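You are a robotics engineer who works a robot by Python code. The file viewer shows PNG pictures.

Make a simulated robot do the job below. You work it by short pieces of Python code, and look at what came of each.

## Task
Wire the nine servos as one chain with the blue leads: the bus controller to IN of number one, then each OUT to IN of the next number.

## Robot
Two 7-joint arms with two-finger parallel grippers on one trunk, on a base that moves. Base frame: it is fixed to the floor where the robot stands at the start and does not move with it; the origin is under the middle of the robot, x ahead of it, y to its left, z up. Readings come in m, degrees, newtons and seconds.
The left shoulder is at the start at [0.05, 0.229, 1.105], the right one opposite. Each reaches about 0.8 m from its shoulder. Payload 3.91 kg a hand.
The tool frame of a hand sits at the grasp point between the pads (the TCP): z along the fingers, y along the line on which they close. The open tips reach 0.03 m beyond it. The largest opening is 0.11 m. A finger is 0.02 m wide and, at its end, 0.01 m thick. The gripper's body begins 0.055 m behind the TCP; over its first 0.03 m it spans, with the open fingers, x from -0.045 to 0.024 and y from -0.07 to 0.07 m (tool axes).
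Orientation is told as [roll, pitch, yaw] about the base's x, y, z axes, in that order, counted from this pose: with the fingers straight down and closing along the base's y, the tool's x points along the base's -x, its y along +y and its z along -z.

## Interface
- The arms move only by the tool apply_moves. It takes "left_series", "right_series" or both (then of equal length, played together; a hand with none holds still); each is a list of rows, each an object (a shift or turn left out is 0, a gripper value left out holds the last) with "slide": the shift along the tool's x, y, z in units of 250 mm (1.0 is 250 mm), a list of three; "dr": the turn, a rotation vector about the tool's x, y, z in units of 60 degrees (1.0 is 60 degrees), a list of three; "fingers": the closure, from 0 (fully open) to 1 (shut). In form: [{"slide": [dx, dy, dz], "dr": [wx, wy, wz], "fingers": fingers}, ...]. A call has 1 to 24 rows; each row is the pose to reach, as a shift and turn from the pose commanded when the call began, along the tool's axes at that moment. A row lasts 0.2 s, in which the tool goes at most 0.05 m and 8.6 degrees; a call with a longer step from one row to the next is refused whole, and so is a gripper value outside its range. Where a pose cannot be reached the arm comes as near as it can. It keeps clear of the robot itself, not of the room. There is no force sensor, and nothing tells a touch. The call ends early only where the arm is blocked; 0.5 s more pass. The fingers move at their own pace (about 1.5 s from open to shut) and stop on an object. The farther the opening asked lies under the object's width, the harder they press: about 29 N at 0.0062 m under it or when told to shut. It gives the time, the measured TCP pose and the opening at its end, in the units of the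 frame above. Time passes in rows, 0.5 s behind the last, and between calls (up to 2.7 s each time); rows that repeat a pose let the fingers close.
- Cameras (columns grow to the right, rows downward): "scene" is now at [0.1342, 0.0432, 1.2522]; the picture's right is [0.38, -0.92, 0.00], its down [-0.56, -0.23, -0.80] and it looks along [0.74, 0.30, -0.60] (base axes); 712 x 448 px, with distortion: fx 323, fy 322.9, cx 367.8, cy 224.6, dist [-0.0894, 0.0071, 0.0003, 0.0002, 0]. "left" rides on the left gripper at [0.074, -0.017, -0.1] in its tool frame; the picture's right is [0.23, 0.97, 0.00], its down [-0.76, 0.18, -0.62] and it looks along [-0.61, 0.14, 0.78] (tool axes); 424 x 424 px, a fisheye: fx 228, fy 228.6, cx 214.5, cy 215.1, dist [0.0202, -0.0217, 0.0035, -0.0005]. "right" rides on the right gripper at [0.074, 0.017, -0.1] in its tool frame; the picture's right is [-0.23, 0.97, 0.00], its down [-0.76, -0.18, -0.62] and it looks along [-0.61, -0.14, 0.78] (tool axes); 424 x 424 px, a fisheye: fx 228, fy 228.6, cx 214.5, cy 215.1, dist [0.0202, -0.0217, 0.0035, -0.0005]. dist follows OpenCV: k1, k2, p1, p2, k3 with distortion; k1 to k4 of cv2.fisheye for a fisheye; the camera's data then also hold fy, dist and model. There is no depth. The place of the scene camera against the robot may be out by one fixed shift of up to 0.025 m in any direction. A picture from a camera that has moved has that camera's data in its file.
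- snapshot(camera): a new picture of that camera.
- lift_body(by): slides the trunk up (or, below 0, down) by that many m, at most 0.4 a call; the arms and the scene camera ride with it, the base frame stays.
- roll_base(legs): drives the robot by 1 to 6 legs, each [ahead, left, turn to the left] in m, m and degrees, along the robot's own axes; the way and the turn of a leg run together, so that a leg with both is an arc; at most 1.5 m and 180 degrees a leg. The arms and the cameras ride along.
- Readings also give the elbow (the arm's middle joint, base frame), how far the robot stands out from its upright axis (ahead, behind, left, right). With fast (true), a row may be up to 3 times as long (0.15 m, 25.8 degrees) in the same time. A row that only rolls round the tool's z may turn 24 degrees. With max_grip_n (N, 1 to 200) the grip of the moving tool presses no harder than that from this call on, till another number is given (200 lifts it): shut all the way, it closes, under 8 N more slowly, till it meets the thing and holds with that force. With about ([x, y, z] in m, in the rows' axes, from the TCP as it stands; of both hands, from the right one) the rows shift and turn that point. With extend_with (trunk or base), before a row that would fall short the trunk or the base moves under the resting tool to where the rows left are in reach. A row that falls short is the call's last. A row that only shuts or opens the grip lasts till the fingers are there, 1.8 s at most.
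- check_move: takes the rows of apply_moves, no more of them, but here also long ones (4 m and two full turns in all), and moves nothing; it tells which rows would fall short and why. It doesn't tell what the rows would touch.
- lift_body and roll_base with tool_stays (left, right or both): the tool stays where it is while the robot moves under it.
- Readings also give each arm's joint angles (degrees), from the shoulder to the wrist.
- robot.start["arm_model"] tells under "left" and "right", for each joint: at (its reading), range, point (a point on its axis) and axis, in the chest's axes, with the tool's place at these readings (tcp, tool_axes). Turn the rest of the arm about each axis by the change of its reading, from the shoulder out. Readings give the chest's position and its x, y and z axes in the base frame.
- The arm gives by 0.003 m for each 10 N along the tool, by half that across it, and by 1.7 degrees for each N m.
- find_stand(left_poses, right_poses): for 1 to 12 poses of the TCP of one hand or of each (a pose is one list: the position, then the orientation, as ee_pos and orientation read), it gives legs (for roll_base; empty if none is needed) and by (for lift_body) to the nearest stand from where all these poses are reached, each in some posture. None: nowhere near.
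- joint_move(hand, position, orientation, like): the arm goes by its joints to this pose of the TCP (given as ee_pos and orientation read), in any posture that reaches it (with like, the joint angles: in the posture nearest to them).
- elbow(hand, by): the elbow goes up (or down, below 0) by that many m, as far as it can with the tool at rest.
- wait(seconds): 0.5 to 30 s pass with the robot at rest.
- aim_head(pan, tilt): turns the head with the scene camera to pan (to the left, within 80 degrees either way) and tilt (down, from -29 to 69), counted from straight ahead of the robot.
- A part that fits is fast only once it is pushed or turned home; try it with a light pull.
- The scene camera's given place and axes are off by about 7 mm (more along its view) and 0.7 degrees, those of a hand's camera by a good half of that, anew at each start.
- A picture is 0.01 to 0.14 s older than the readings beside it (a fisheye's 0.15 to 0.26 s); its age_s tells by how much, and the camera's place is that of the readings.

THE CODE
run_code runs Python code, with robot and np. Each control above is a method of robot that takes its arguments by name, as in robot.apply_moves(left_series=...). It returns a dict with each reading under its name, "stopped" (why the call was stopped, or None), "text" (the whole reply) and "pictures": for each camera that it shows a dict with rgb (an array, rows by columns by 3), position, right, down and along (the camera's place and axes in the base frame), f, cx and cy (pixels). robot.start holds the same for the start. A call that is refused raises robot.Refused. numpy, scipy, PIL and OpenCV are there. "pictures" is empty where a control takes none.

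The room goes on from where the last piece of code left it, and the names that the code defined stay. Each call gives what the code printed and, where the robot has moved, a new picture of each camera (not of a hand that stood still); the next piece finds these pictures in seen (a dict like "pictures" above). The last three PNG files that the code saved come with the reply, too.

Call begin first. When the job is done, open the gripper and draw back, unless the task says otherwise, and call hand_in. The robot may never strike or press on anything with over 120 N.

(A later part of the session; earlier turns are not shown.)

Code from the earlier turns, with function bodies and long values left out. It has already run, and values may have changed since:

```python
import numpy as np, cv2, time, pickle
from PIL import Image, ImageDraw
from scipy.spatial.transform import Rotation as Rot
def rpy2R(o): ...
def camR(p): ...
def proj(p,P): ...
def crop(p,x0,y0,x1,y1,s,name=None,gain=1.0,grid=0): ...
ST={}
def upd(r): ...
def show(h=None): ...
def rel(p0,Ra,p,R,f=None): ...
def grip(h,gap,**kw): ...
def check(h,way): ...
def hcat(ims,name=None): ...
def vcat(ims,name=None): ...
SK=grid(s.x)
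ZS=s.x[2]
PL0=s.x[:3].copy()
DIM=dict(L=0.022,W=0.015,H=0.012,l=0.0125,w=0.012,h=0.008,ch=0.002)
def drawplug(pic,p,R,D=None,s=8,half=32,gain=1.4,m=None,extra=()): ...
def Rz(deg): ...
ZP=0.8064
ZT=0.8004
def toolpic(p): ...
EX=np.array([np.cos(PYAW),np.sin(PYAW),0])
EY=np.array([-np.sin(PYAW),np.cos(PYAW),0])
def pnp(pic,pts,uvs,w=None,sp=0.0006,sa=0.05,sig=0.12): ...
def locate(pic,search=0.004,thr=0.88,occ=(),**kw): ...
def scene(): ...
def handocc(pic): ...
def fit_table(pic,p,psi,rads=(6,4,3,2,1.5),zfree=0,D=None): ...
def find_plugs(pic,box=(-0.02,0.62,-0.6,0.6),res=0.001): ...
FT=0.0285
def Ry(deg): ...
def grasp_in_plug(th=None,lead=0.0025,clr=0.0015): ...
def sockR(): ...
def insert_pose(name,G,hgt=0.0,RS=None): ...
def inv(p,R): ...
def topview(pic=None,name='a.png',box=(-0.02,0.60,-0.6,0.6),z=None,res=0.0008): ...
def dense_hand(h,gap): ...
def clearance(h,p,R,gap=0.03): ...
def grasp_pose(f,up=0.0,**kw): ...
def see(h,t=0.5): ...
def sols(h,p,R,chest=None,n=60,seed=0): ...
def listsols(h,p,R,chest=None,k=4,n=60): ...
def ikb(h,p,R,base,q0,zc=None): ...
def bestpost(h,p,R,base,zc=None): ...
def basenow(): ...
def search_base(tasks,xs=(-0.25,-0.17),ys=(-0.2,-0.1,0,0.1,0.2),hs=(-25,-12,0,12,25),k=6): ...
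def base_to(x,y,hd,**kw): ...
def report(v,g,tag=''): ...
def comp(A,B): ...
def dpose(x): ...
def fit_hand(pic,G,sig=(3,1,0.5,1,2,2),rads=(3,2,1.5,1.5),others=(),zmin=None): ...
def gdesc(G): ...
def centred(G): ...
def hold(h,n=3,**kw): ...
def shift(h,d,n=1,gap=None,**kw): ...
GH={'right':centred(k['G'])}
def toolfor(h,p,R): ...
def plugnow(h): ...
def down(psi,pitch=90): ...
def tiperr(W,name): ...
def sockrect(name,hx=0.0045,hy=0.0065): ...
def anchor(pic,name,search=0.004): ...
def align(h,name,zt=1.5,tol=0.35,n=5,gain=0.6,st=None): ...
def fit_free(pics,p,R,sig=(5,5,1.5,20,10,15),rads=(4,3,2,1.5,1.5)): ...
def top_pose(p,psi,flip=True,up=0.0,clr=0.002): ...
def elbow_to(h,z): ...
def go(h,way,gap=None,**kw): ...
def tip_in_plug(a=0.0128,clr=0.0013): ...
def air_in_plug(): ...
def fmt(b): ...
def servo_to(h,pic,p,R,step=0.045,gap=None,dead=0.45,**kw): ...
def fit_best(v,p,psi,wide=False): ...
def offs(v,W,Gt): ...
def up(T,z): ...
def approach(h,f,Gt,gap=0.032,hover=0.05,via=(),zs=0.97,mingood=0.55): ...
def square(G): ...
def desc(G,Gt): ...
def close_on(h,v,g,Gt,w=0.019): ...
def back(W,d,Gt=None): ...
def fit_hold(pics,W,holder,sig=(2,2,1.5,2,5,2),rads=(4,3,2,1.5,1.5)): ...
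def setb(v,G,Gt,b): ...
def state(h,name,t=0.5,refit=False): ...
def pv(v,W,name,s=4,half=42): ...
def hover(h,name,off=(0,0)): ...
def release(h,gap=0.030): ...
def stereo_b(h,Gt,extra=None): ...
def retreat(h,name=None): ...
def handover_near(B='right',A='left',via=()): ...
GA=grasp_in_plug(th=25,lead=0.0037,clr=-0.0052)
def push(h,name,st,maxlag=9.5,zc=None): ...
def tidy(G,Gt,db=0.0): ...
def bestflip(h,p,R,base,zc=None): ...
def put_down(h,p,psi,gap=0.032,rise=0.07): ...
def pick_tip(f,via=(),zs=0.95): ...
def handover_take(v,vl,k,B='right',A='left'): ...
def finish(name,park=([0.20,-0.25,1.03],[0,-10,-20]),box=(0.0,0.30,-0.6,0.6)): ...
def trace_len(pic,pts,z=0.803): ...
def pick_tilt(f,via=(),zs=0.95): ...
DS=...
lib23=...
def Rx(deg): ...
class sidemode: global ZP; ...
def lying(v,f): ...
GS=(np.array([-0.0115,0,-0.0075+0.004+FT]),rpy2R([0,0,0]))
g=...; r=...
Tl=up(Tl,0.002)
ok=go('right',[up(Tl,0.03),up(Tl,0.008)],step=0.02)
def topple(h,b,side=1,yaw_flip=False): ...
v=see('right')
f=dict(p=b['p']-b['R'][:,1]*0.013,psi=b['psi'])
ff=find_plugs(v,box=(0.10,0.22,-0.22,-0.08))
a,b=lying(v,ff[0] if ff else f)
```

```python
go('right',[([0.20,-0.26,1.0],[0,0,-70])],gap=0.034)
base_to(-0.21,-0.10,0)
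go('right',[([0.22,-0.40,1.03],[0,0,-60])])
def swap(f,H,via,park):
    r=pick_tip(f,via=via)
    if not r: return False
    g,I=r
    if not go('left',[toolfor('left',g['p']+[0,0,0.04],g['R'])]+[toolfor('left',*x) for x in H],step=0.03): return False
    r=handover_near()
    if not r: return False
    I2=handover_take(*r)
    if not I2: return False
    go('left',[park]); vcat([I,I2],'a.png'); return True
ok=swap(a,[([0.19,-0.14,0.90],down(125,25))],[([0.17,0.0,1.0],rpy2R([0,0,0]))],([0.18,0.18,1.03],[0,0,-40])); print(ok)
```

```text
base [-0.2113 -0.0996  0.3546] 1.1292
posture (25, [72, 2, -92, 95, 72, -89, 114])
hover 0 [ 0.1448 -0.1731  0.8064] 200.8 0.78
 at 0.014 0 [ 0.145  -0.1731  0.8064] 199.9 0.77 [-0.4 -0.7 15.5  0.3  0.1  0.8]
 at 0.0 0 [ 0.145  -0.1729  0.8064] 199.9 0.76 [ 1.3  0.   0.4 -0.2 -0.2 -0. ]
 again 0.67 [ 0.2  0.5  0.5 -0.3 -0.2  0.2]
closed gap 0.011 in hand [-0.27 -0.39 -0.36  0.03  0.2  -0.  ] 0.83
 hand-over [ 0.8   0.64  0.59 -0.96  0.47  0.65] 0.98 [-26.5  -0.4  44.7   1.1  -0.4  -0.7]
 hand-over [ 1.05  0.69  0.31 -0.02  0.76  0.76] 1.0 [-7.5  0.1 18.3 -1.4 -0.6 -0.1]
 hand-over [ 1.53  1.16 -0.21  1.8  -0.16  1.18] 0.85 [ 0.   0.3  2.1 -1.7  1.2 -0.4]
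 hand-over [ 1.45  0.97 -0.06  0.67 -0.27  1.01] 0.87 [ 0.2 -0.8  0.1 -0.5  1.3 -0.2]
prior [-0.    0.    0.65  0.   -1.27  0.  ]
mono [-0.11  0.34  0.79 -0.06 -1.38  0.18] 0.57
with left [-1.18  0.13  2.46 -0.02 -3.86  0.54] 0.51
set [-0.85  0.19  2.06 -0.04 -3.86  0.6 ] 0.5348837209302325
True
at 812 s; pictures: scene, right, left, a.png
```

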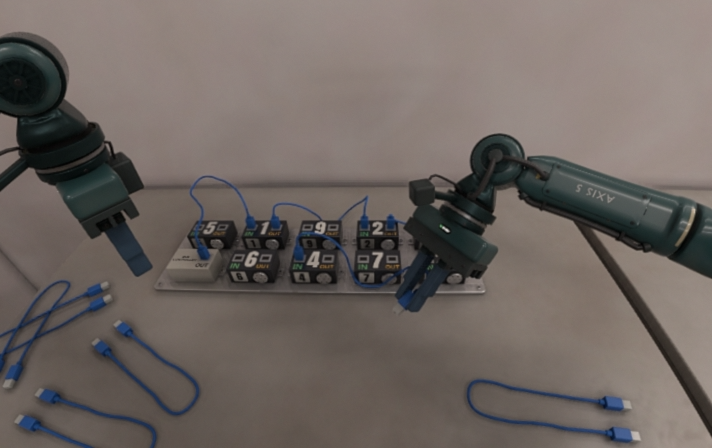

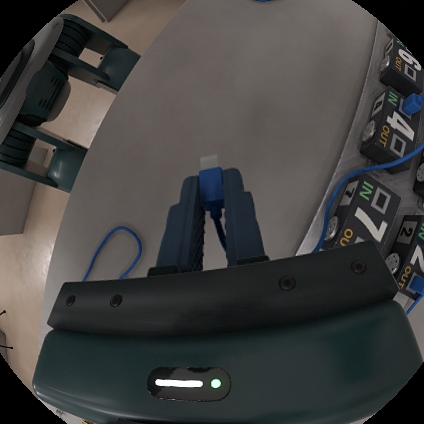

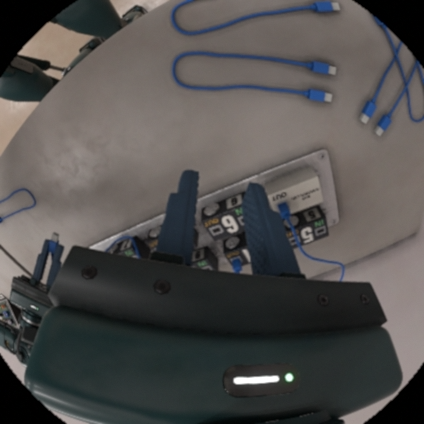

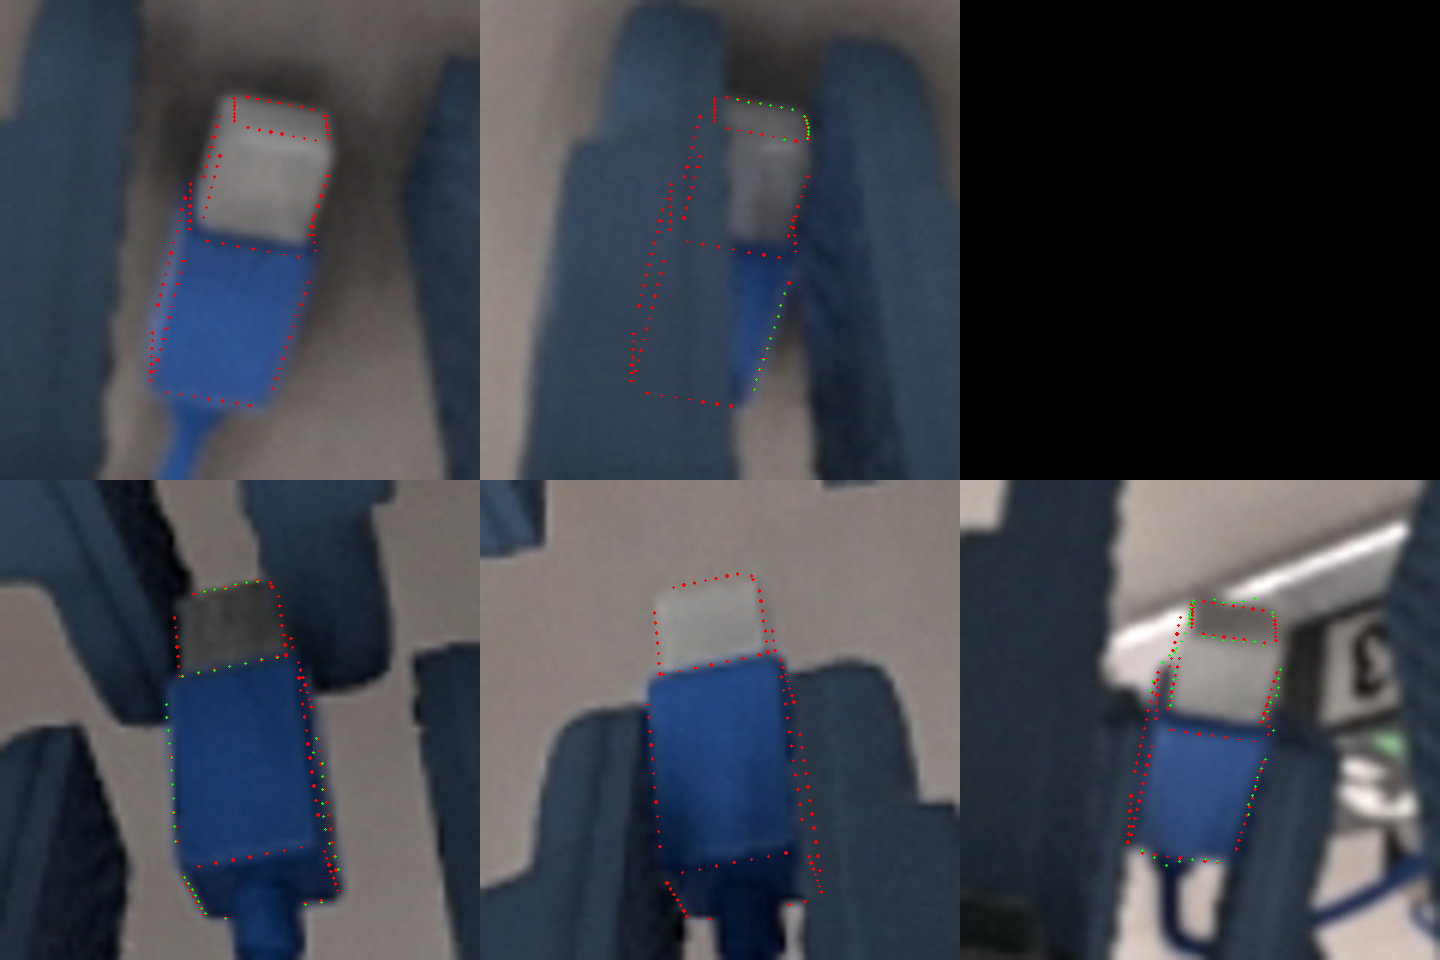

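```python
def setpitch(G,Gt,pit):
    d=desc(G,Gt); return comp(inv(*Gt),(np.array(d[:3])*1e-3,Ry(pit)))
src=open('lib22.py').read().replace("G=setb(v,k2['G'],GA,b)","G=setb(v,setpitch(k2['G'],GA,0.8*dp[4]+0.2*d2[4]),GA,b)"); open('lib22.py','w').write(src); exec(src)
v=see('right'); GH['right']=tidy(setb(v,setpitch(GH['right'],GA,-1.5),GA,2.0),GA)
go('right',[toolfor('right',[0.20,-0.17,0.93],down(155,70)),toolfor('right',[0.24,-0.22,0.92],down(179))],step=0.03)
s1=scene()
go('right',[toolfor('right',SK['3o']+[-0.03,0,0.055],sockR()),toolfor('right',SK['3o']+[0,0,0.045],sockR())],step=0.02); show('right')
s2=scene(); hcat([crop(s1,280,170,560,370,2.7,gain=1.4),crop(s2,280,170,560,370,2.7,gain=1.4)],'a.png')
```

```text
set [-1.09 -0.03  1.99  0.   -1.21  0.22] 0.803921568627451
right p [ 0.3228 -0.25    0.9219] rpy [ -0.2 -26.1  -0.9] gap 0.0138 q [  86.3   40.   -93.6  103.6 -118.7   74.9 -110.3] elb [ 0.09 -0.51  1.12]
at 818 s; pictures: scene, right, a.png
```

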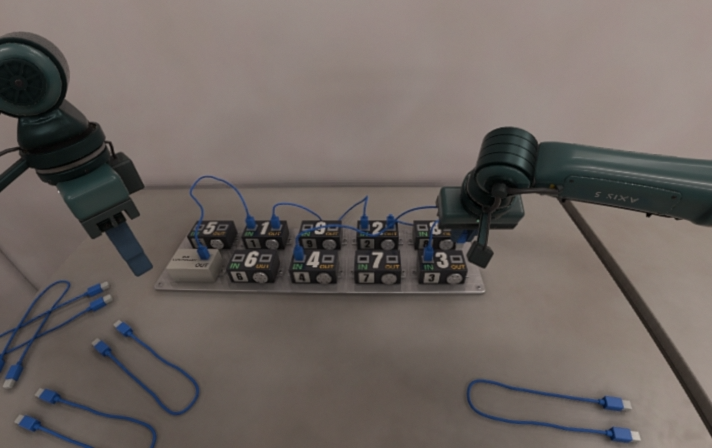

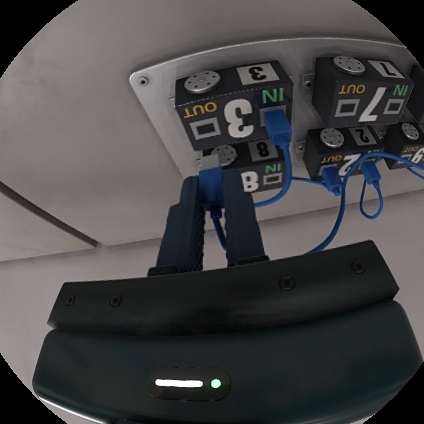

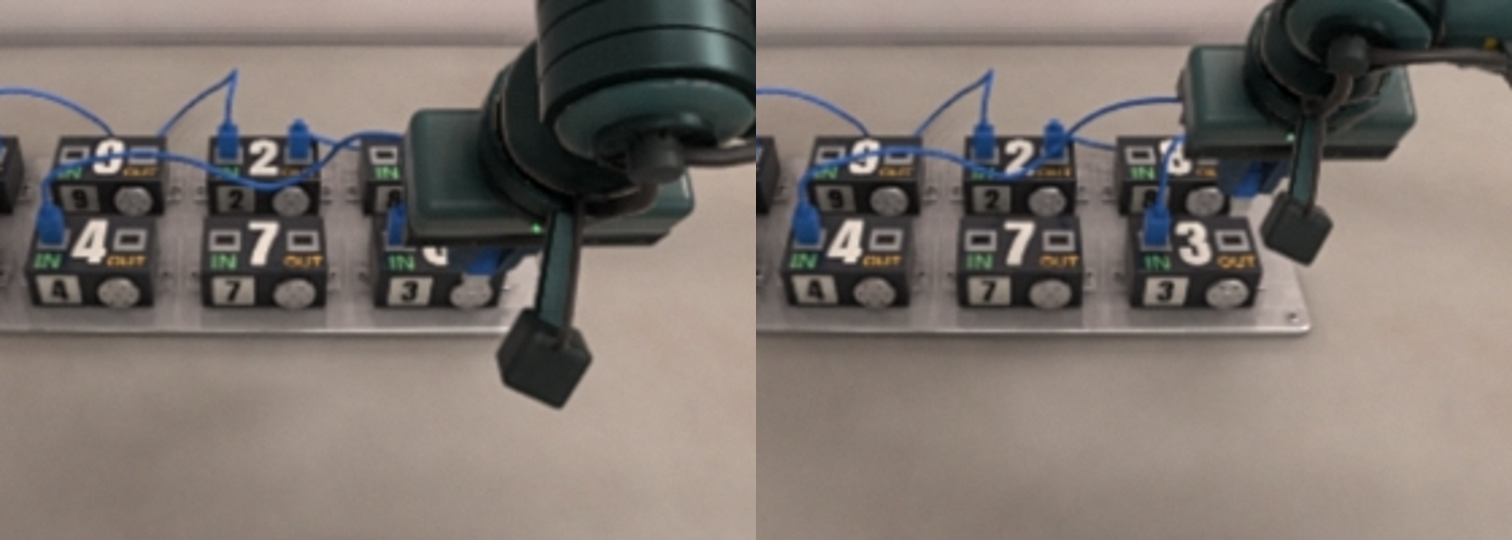

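```python
import inspect
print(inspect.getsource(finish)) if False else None
finish('3o',park=([0.22,-0.40,1.03],[0,-10,-20]))
show()
```

```text
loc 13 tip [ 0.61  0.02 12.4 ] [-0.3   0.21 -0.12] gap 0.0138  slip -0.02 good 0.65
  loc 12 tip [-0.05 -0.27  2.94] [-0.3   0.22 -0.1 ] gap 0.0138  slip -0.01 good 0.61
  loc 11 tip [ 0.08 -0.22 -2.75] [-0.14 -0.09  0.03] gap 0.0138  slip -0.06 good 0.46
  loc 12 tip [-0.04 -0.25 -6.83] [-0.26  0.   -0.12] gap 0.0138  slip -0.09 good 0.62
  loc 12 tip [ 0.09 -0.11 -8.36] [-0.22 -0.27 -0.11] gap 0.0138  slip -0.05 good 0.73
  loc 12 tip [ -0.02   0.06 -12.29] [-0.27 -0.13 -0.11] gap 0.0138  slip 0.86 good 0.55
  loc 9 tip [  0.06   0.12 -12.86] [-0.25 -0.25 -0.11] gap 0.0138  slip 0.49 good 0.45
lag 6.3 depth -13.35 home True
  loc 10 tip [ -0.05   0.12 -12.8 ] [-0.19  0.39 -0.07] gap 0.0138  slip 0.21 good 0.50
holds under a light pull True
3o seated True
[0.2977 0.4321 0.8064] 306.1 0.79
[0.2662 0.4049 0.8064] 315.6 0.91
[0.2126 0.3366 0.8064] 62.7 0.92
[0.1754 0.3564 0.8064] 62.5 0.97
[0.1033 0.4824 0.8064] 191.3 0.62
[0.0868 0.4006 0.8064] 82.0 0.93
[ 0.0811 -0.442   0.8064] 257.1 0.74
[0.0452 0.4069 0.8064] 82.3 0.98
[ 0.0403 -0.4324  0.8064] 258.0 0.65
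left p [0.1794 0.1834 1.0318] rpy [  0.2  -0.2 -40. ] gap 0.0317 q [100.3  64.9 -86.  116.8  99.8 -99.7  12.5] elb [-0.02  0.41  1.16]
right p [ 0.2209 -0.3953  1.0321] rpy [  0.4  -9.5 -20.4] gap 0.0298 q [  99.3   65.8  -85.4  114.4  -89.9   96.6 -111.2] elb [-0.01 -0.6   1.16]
at 835 s; pictures: scene, right, a.png, b.png
```

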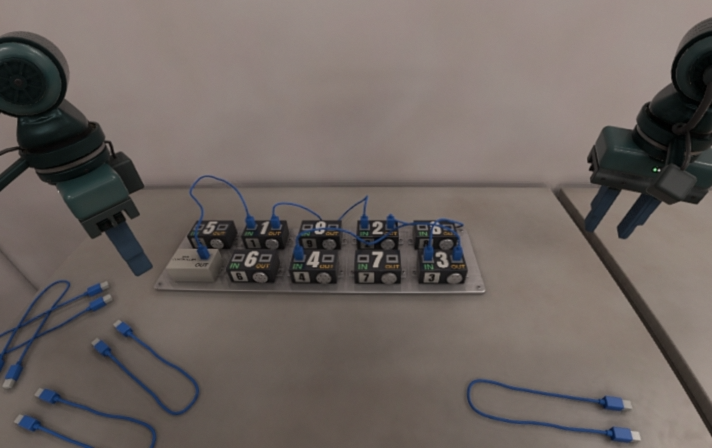

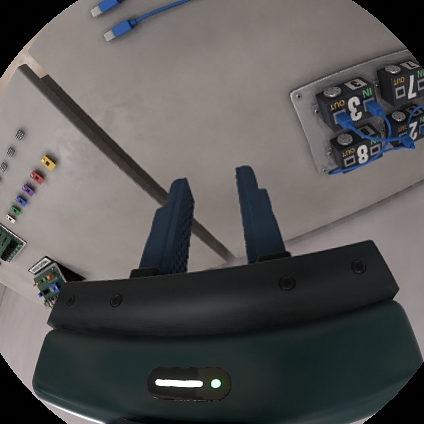

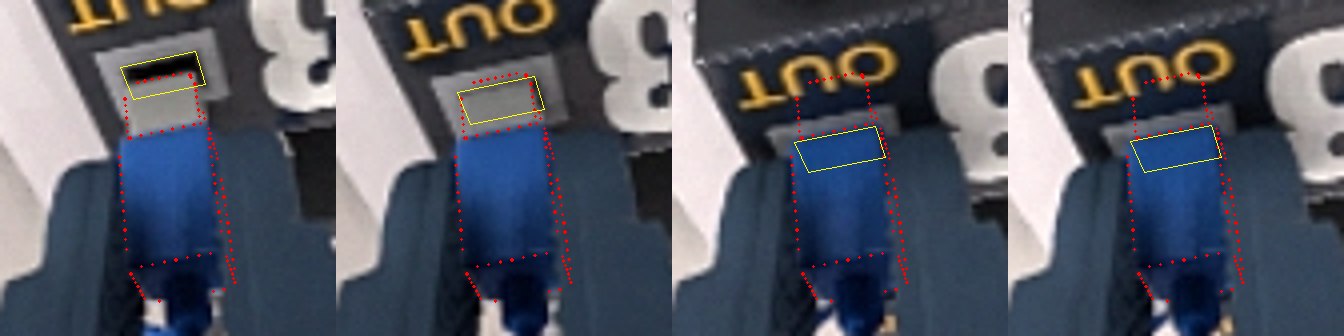

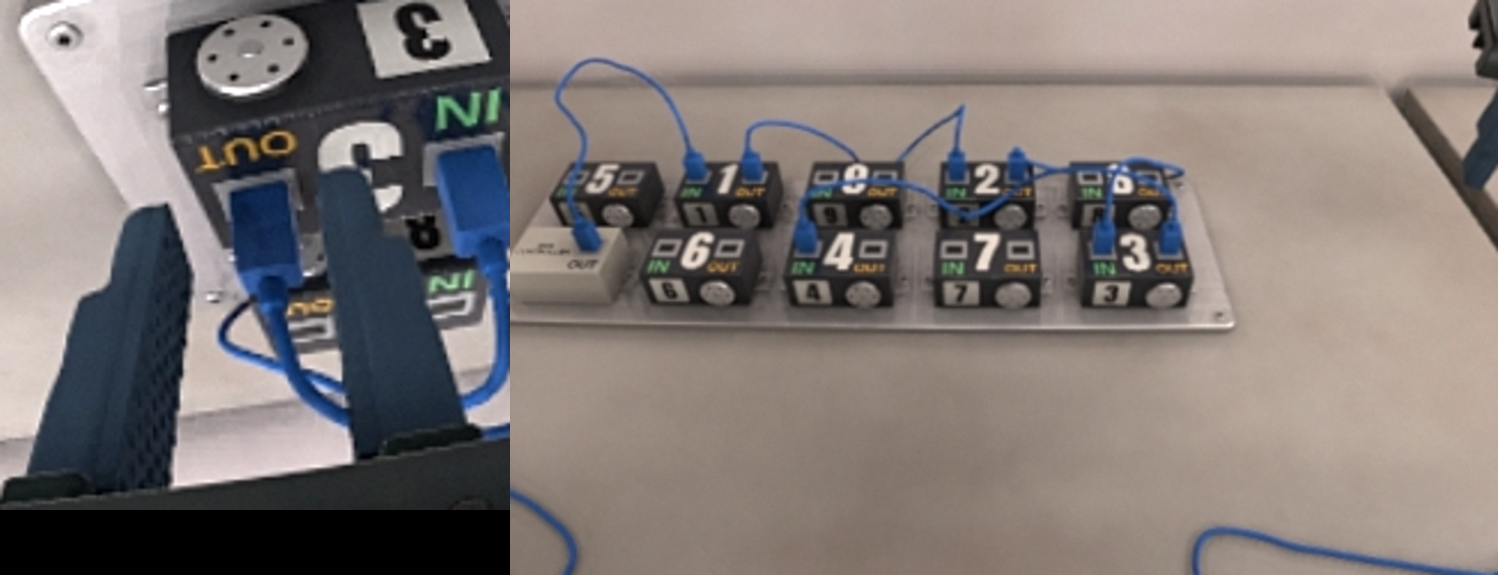

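```python
import os,re,glob
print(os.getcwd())
fs=sorted(glob.glob('lib*.py'),key=lambda s:int(re.sub(r'\D','',s) or 1))
import ast
defs={}
for fn in fs:
    src=open(fn).read()
    try: tr=ast.parse(src)
    except Exception as e: print(fn,e); continue
    for n in tr.body:
        if isinstance(n,ast.FunctionDef): defs[n.name]=(fn,ast.get_source_segment(src,n))
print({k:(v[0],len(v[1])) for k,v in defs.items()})
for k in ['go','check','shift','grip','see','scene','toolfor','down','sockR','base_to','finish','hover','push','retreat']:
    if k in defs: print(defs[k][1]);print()
```

```text
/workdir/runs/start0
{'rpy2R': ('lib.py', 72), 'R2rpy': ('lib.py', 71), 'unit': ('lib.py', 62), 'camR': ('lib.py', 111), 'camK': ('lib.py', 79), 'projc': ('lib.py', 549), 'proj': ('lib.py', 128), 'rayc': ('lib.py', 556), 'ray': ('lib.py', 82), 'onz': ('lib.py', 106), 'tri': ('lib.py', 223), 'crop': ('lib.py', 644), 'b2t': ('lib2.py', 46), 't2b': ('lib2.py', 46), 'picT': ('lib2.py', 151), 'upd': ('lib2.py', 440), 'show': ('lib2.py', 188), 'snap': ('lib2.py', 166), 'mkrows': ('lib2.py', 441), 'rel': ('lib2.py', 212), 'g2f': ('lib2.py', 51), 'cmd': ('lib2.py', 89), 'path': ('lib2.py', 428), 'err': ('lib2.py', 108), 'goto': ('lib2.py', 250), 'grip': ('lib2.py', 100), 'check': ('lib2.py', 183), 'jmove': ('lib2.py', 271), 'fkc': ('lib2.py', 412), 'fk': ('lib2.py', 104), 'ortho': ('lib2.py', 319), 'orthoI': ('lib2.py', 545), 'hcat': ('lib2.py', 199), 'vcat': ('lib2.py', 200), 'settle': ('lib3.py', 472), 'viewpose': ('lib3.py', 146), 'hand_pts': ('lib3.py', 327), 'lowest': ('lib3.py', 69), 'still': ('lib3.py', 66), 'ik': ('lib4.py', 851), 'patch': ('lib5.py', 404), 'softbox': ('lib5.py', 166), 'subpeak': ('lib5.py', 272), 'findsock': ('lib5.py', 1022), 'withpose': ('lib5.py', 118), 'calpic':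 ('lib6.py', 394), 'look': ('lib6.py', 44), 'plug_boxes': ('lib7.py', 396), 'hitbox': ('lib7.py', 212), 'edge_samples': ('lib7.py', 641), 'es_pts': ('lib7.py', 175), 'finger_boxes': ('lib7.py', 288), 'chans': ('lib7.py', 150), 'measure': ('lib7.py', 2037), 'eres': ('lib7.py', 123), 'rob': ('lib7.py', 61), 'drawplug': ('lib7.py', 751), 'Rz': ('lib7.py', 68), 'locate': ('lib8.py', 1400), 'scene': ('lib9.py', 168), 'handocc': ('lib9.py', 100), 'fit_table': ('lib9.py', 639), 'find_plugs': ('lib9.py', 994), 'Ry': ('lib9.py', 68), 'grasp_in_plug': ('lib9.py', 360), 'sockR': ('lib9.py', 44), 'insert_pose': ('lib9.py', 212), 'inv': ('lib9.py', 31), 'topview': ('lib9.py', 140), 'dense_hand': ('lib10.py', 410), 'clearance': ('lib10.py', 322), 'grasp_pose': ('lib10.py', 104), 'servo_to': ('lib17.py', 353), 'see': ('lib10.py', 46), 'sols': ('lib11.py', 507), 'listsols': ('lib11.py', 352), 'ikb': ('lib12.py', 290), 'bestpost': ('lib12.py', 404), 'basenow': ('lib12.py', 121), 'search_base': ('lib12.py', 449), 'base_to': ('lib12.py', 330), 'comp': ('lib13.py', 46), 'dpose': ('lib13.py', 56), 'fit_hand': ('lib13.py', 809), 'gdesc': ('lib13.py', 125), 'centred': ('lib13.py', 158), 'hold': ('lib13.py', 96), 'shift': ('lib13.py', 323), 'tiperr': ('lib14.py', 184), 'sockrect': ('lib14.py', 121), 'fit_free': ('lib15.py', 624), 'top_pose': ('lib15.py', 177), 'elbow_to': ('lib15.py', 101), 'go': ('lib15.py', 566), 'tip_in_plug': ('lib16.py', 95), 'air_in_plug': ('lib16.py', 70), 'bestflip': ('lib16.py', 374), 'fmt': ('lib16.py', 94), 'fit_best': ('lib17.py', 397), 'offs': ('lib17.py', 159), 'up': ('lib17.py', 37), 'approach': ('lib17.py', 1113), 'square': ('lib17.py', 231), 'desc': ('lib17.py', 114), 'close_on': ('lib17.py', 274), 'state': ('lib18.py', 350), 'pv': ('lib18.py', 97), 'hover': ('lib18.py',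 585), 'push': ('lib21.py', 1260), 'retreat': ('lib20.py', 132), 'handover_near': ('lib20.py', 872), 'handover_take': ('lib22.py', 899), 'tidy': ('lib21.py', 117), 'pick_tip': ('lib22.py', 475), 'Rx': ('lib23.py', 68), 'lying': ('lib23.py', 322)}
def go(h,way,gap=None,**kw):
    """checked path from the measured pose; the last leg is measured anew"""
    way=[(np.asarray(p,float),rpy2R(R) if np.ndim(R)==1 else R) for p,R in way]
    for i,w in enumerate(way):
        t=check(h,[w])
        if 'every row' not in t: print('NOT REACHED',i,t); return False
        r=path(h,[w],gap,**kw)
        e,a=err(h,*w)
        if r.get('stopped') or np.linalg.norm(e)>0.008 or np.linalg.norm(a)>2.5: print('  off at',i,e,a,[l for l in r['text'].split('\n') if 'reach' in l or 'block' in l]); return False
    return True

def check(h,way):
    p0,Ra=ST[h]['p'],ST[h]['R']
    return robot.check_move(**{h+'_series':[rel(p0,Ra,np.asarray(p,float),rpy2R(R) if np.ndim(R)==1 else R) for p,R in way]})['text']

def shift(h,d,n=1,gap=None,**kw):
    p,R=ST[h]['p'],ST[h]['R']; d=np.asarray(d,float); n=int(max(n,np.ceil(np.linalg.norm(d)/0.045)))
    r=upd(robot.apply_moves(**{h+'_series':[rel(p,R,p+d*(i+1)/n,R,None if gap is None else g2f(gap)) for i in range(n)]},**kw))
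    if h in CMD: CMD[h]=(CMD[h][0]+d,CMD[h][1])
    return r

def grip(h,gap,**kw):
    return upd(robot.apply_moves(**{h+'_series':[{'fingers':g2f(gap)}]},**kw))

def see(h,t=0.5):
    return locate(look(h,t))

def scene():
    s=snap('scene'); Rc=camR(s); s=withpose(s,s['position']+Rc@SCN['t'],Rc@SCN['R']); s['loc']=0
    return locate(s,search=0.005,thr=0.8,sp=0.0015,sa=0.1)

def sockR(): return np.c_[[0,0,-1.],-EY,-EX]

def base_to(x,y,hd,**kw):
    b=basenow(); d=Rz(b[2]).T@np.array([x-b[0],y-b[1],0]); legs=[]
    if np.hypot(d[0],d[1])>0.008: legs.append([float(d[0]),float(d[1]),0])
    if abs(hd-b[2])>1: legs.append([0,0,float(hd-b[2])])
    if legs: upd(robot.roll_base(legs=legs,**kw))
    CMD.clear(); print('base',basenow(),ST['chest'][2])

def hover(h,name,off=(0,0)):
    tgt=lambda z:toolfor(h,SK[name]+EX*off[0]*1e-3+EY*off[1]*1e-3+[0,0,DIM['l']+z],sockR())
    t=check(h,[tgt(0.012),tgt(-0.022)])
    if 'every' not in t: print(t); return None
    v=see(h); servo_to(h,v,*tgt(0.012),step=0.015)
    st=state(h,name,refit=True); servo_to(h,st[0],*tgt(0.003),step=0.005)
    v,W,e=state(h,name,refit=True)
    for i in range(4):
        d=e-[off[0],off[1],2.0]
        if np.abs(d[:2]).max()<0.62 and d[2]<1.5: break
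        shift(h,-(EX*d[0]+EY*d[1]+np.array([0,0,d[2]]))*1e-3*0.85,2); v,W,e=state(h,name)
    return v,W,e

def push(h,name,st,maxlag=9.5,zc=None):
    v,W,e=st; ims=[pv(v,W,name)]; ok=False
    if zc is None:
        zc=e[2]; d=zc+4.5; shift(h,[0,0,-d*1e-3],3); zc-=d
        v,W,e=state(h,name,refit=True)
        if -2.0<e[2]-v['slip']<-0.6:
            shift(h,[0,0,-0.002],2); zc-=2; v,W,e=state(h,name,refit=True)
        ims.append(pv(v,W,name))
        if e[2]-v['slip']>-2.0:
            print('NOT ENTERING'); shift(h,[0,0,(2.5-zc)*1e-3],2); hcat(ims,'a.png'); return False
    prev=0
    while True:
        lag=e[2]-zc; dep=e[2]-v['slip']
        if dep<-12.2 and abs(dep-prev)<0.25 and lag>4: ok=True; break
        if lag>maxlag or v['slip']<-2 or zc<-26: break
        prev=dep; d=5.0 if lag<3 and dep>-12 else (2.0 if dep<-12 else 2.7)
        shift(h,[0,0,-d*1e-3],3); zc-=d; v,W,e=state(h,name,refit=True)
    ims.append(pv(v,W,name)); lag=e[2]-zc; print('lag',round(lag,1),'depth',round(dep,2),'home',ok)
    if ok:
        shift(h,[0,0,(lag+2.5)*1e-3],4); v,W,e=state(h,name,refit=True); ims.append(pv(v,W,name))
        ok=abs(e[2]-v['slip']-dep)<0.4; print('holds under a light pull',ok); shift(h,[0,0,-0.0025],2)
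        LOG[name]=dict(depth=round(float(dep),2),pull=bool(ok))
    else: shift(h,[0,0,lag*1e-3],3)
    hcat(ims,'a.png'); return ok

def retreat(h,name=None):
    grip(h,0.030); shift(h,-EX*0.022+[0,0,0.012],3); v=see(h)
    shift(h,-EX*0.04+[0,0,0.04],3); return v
at 835 s; pictures: none, as the robot has not moved
```

```python
src=r'''
def bluemask(pic):
    a=pic['rgb'].astype(np.float32); s=(a[...,2]-a[...,0])/(a[...,2]+12)
    return np.clip((s-0.10)/0.25,0,1)*(a[...,2]>45)
def handmask(pic,h,gap):
    m=np.zeros(pic['rgb'].shape[:2],np.uint8); P=dense_hand(h,gap)
    for Q in (P[:24],P[24:48],P[48:-27]):
        uv=proj(pic,Q@pic['TR'].T+pic['Tp']); 
        if Q is not P[48:-27] and len(Q)==24: cv2.fillConvexPoly(m,cv2.convexHull(np.round(uv).astype(np.int32)),1)
    m=cv2.dilate(m,np.ones((9,9),np.uint8)); m[245:]=1
    return m>0
def carve(pics,box=(0.2,0.62,-0.36,0.42,0.803,1.02),res=0.003,need=3,thr=0.35):
    g=np.array(np.meshgrid(np.arange(box[0],box[1],res),np.arange(box[2],box[3],res),np.arange(box[4],box[5],res),indexing='ij')).reshape(3,-1).T
    cnt=np.zeros(len(g),int)
    for p in pics:
        b=cv2.dilate(bluemask(p).astype(np.float32),np.ones((3,3),np.uint8)); H,W=b.shape
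        hm=p.get('hm',np.zeros((H,W),bool))
        d=(g-p['position']); dz=d@camR(p)[:,2]/np.linalg.norm(d,axis=1)
        uv=np.round(proj(p,g)).astype(int); ins=(uv[:,0]>=0)&(uv[:,0]<W)&(uv[:,1]>=0)&(uv[:,1]<H)&(dz>0.45)
        u=np.clip(uv[:,0],0,W-1); v=np.clip(uv[:,1],0,H-1); ins&=~hm[v,u]
        # hidden behind the servos?
        t=np.clip((ZS-g[:,2])/np.maximum(p['position'][2]-g[:,2],1e-3),0,1); q=g-d*t[:,None]; l=np.c_[(q-PL0)@EX,(q-PL0)@EY]; l0=np.c_[(g-PL0)@EX,(g-PL0)@EY]
        hid=(g[:,2]<ZS)&(np.minimum(l[:,0],l0[:,0])<0.112)&(np.maximum(l[:,0],l0[:,0])>-0.04)&(np.minimum(np.abs(l[:,1]),np.abs(l0[:,1]))<0.28)
        ins&=~hid; ok=b[v,u]>thr
        cnt+=ins&ok; keep=~(ins&~ok); g=g[keep]; cnt=cnt[keep]
    return g[cnt>=need]
def hv(h):
    v=see(h); v['hm']=handmask(v,h,ST[h]['gap']); return v
def plot3(P,name='a.png',box=(0.2,0.62,-0.36,0.42),s=1800,extra=None):
    x0,x1,y0,y1=box; W=int((y1-y0)*s); H=int((x1-x0)*s); H2=int(0.22*s)
    I=Image.new('RGB',(W,H+H2),'white'); d=ImageDraw.Draw(I)
    X=lambda y:(y1-y)*s; Y=lambda x:(x1-x)*s; Z=lambda z:H+(1.02-z)*s
    for x in np.arange(np.ceil(x0/0.05)*0.05,x1,0.05): d.line([(0,Y(x)),(W,Y(x))],fill=(225,225,225)); d.text((2,Y(x)),f'x{x:.2f}',fill='black')
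    for z in np.arange(0.8,1.02,0.05): d.line([(0,Z(z)),(W,Z(z))],fill=(225,225,225)); d.text((2,Z(z)-10),f'z{z:.2f}',fill='black')
    for y in np.arange(np.ceil(y0/0.05)*0.05,y1,0.05): d.line([(X(y),0),(X(y),H+H2)],fill=(225,225,225)); d.text((X(y),H-10),f'{y:.2f}',fill='black')
    d.line([(0,H),(W,H)],fill='black')
    for p in P[np.argsort(P[:,2])]:
        c=tuple(int(v) for v in cv2.applyColorMap(np.uint8([[np.clip((p[2]-0.8)/0.2,0,1)*255]]),cv2.COLORMAP_JET)[0,0][::-1])
        d.ellipse([X(p[1])-2,Y(p[0])-2,X(p[1])+2,Y(p[0])+2],fill=c); d.ellipse([X(p[1])-2,Z(p[2])-2,X(p[1])+2,Z(p[2])+2],fill=c)
    for k,p in SK.items():
        d.rectangle([X(p[1]+.006),Y(p[0]+.004),X(p[1]-.006),Y(p[0]-.004)],outline='black'); d.text((X(p[1])-6,Y(p[0]-.006)),k,fill='black')
    I.save(name); return I
'''
open('lib24.py','w').write(src); exec(src)
V=[scene(),hv('right'),hv('left')]
print([v['loc'] for v in V])
for p,r in (([0.30,-0.30,1.05],[0,0,10]),([0.36,-0.12,1.06],[0,15,0])):
    if go('right',[(p,r)]): V.append(hv('right')); print(V[-1]['loc'])
P=carve(V); print(len(P)); plot3(P)
hcat([crop(v,0,0,424,300,1.2,gain=1.3) for v in V[2:]],'b.png')
```

```text
[44, 12, 8]
26
29
7011
at 840 s; pictures: scene, right, a.png, b.png
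```

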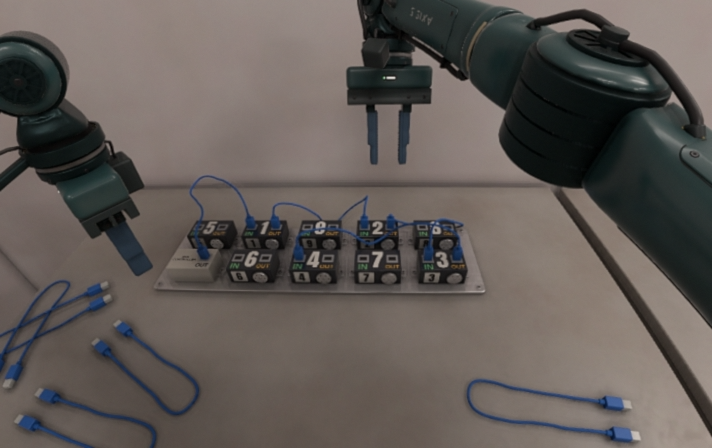

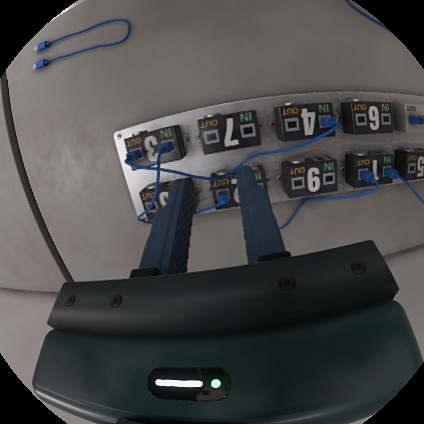

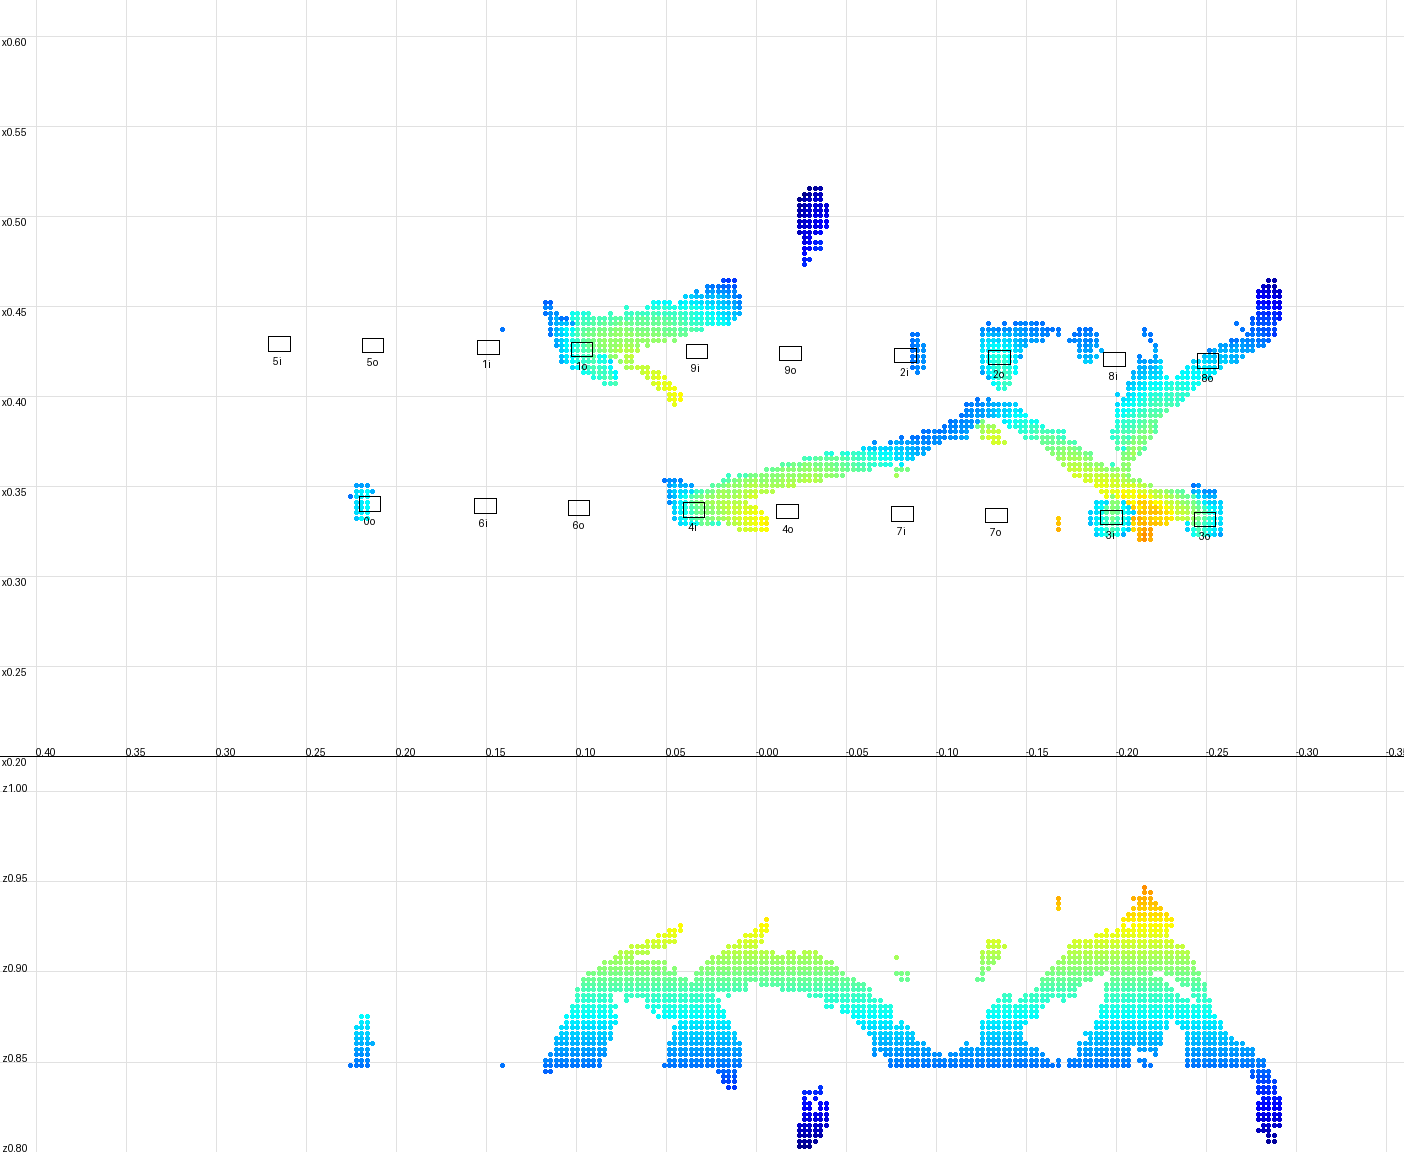

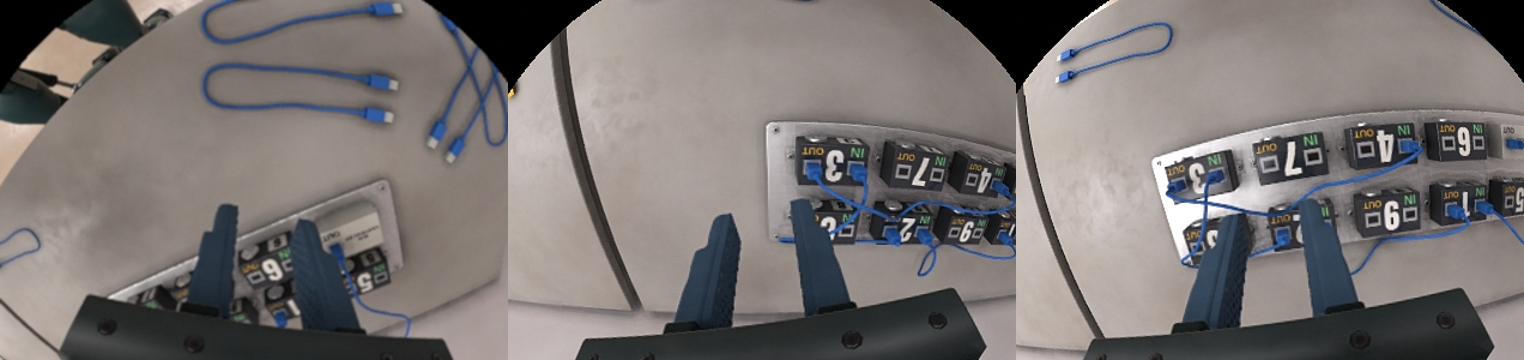

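```python
V=[scene()]
if go('right',[([0.33,-0.02,1.06],[-15,5,25])]): V.append(hv('right')); print(V[-1]['loc'])
go('right',[([0.22,-0.25,1.05],[0,-10,-10])])
for p,r in (([0.30,0.25,1.07],[0,0,-10]),([0.33,0.38,1.04],[0,0,-60])):
    if go('left',[(p,r)]): V.append(hv('left')); print(V[-1]['loc'])
show()
P=carve(V,box=(0.25,0.62,0.0,0.42,0.803,1.02),res=0.0025); print(len(P)); plot3(P,box=(0.25,0.62,0.0,0.42))
hcat([crop(v,0,0,424,300,1.2,gain=1.3) for v in V[1:]],'b.png')
```

```text
NOT REACHED 0 right hand would fall short: row 1 (row 1: joint 2 at its end (1 is at the shoulder); short by 0.009 m and 3.0 degrees; the last pose is in reach with the trunk moved by 0.05 m; with extend_with the robot looks for a place from which the rows are in reach)
26
5
left p [0.3284 0.38   1.0411] rpy [  0.    0.1 -59.9] gap 0.0317 q [  99.6   53.4  -87.5   56.    89.  -101.8  -57.7] elb [0.04 0.37 1.17]
right p [ 0.2213 -0.2501  1.0504] rpy [  0.   -9.6 -10.1] gap 0.0298 q [106.2  42.8 -90.  112.7 -84.3  94.  -99.7] elb [ 0.08 -0.52  1.2 ]
1502
at 846 s; pictures: scene, right, left, a.png, b.png
```

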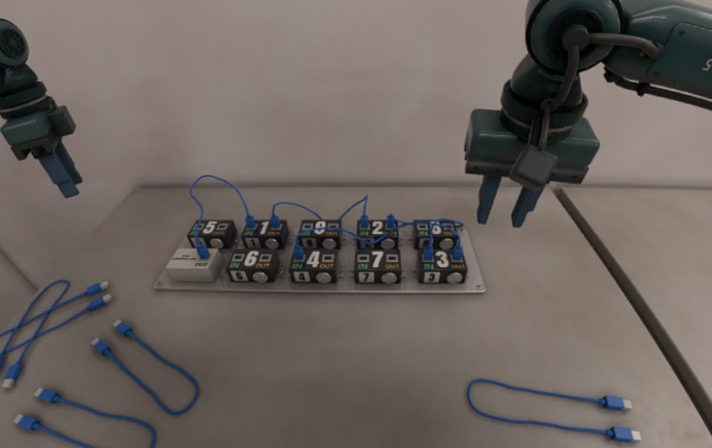

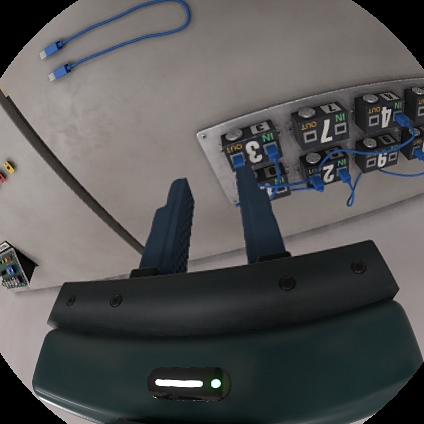

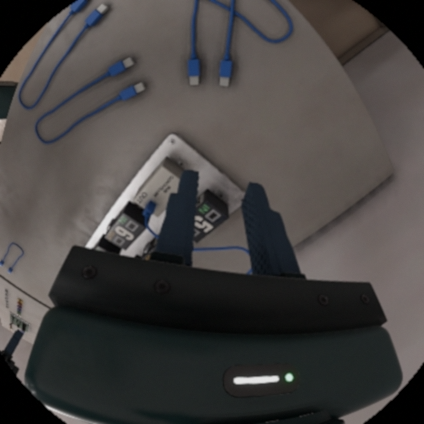

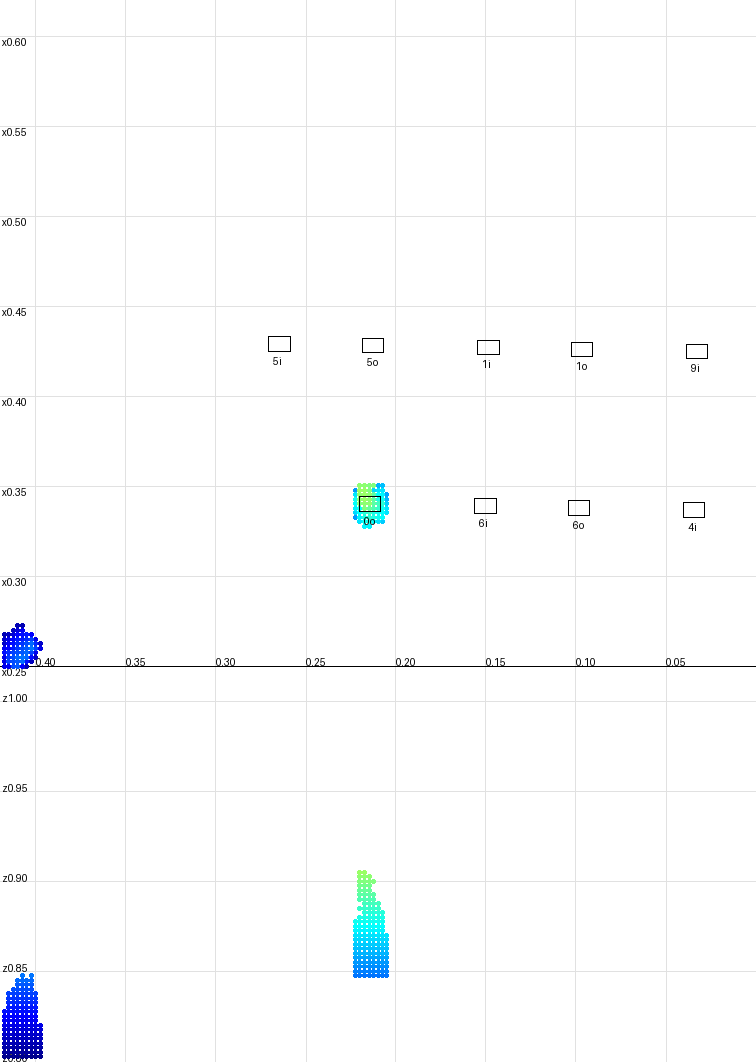

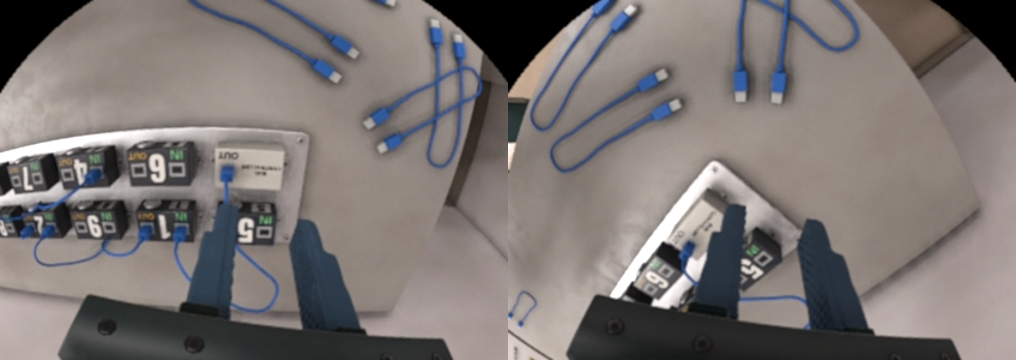

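```python
src=r'''
def bluemask(pic):
    a=pic['rgb'].astype(np.float32); s=(a[...,2]-a[...,0])/(a[...,2]+20)
    bg=np.median(s[s>-0.3]); return np.clip((s-bg-0.07)/0.2,0,1)*(a[...,2]>40)
'''
open('lib24.py','a').write(src); exec(src)
hcat([Image.fromarray((np.dstack([bluemask(v),v.get('hm',0*bluemask(v))*0.5,0*bluemask(v)])*255).astype(np.uint8)[:300]) for v in V],'b.png')
P=carve(V,box=(0.28,0.62,0.0,0.42,0.803,1.02),res=0.0025,thr=0.15,need=2); print(len(P)); 
P=carve(V[:2],box=(0.28,0.62,0.0,0.42,0.803,1.02),res=0.0025,thr=0.15,need=2); print(len(P)); plot3(P,box=(0.25,0.62,0.0,0.42))
```

```text
26562
27486
at 846 s; pictures: b.png, a.png
```

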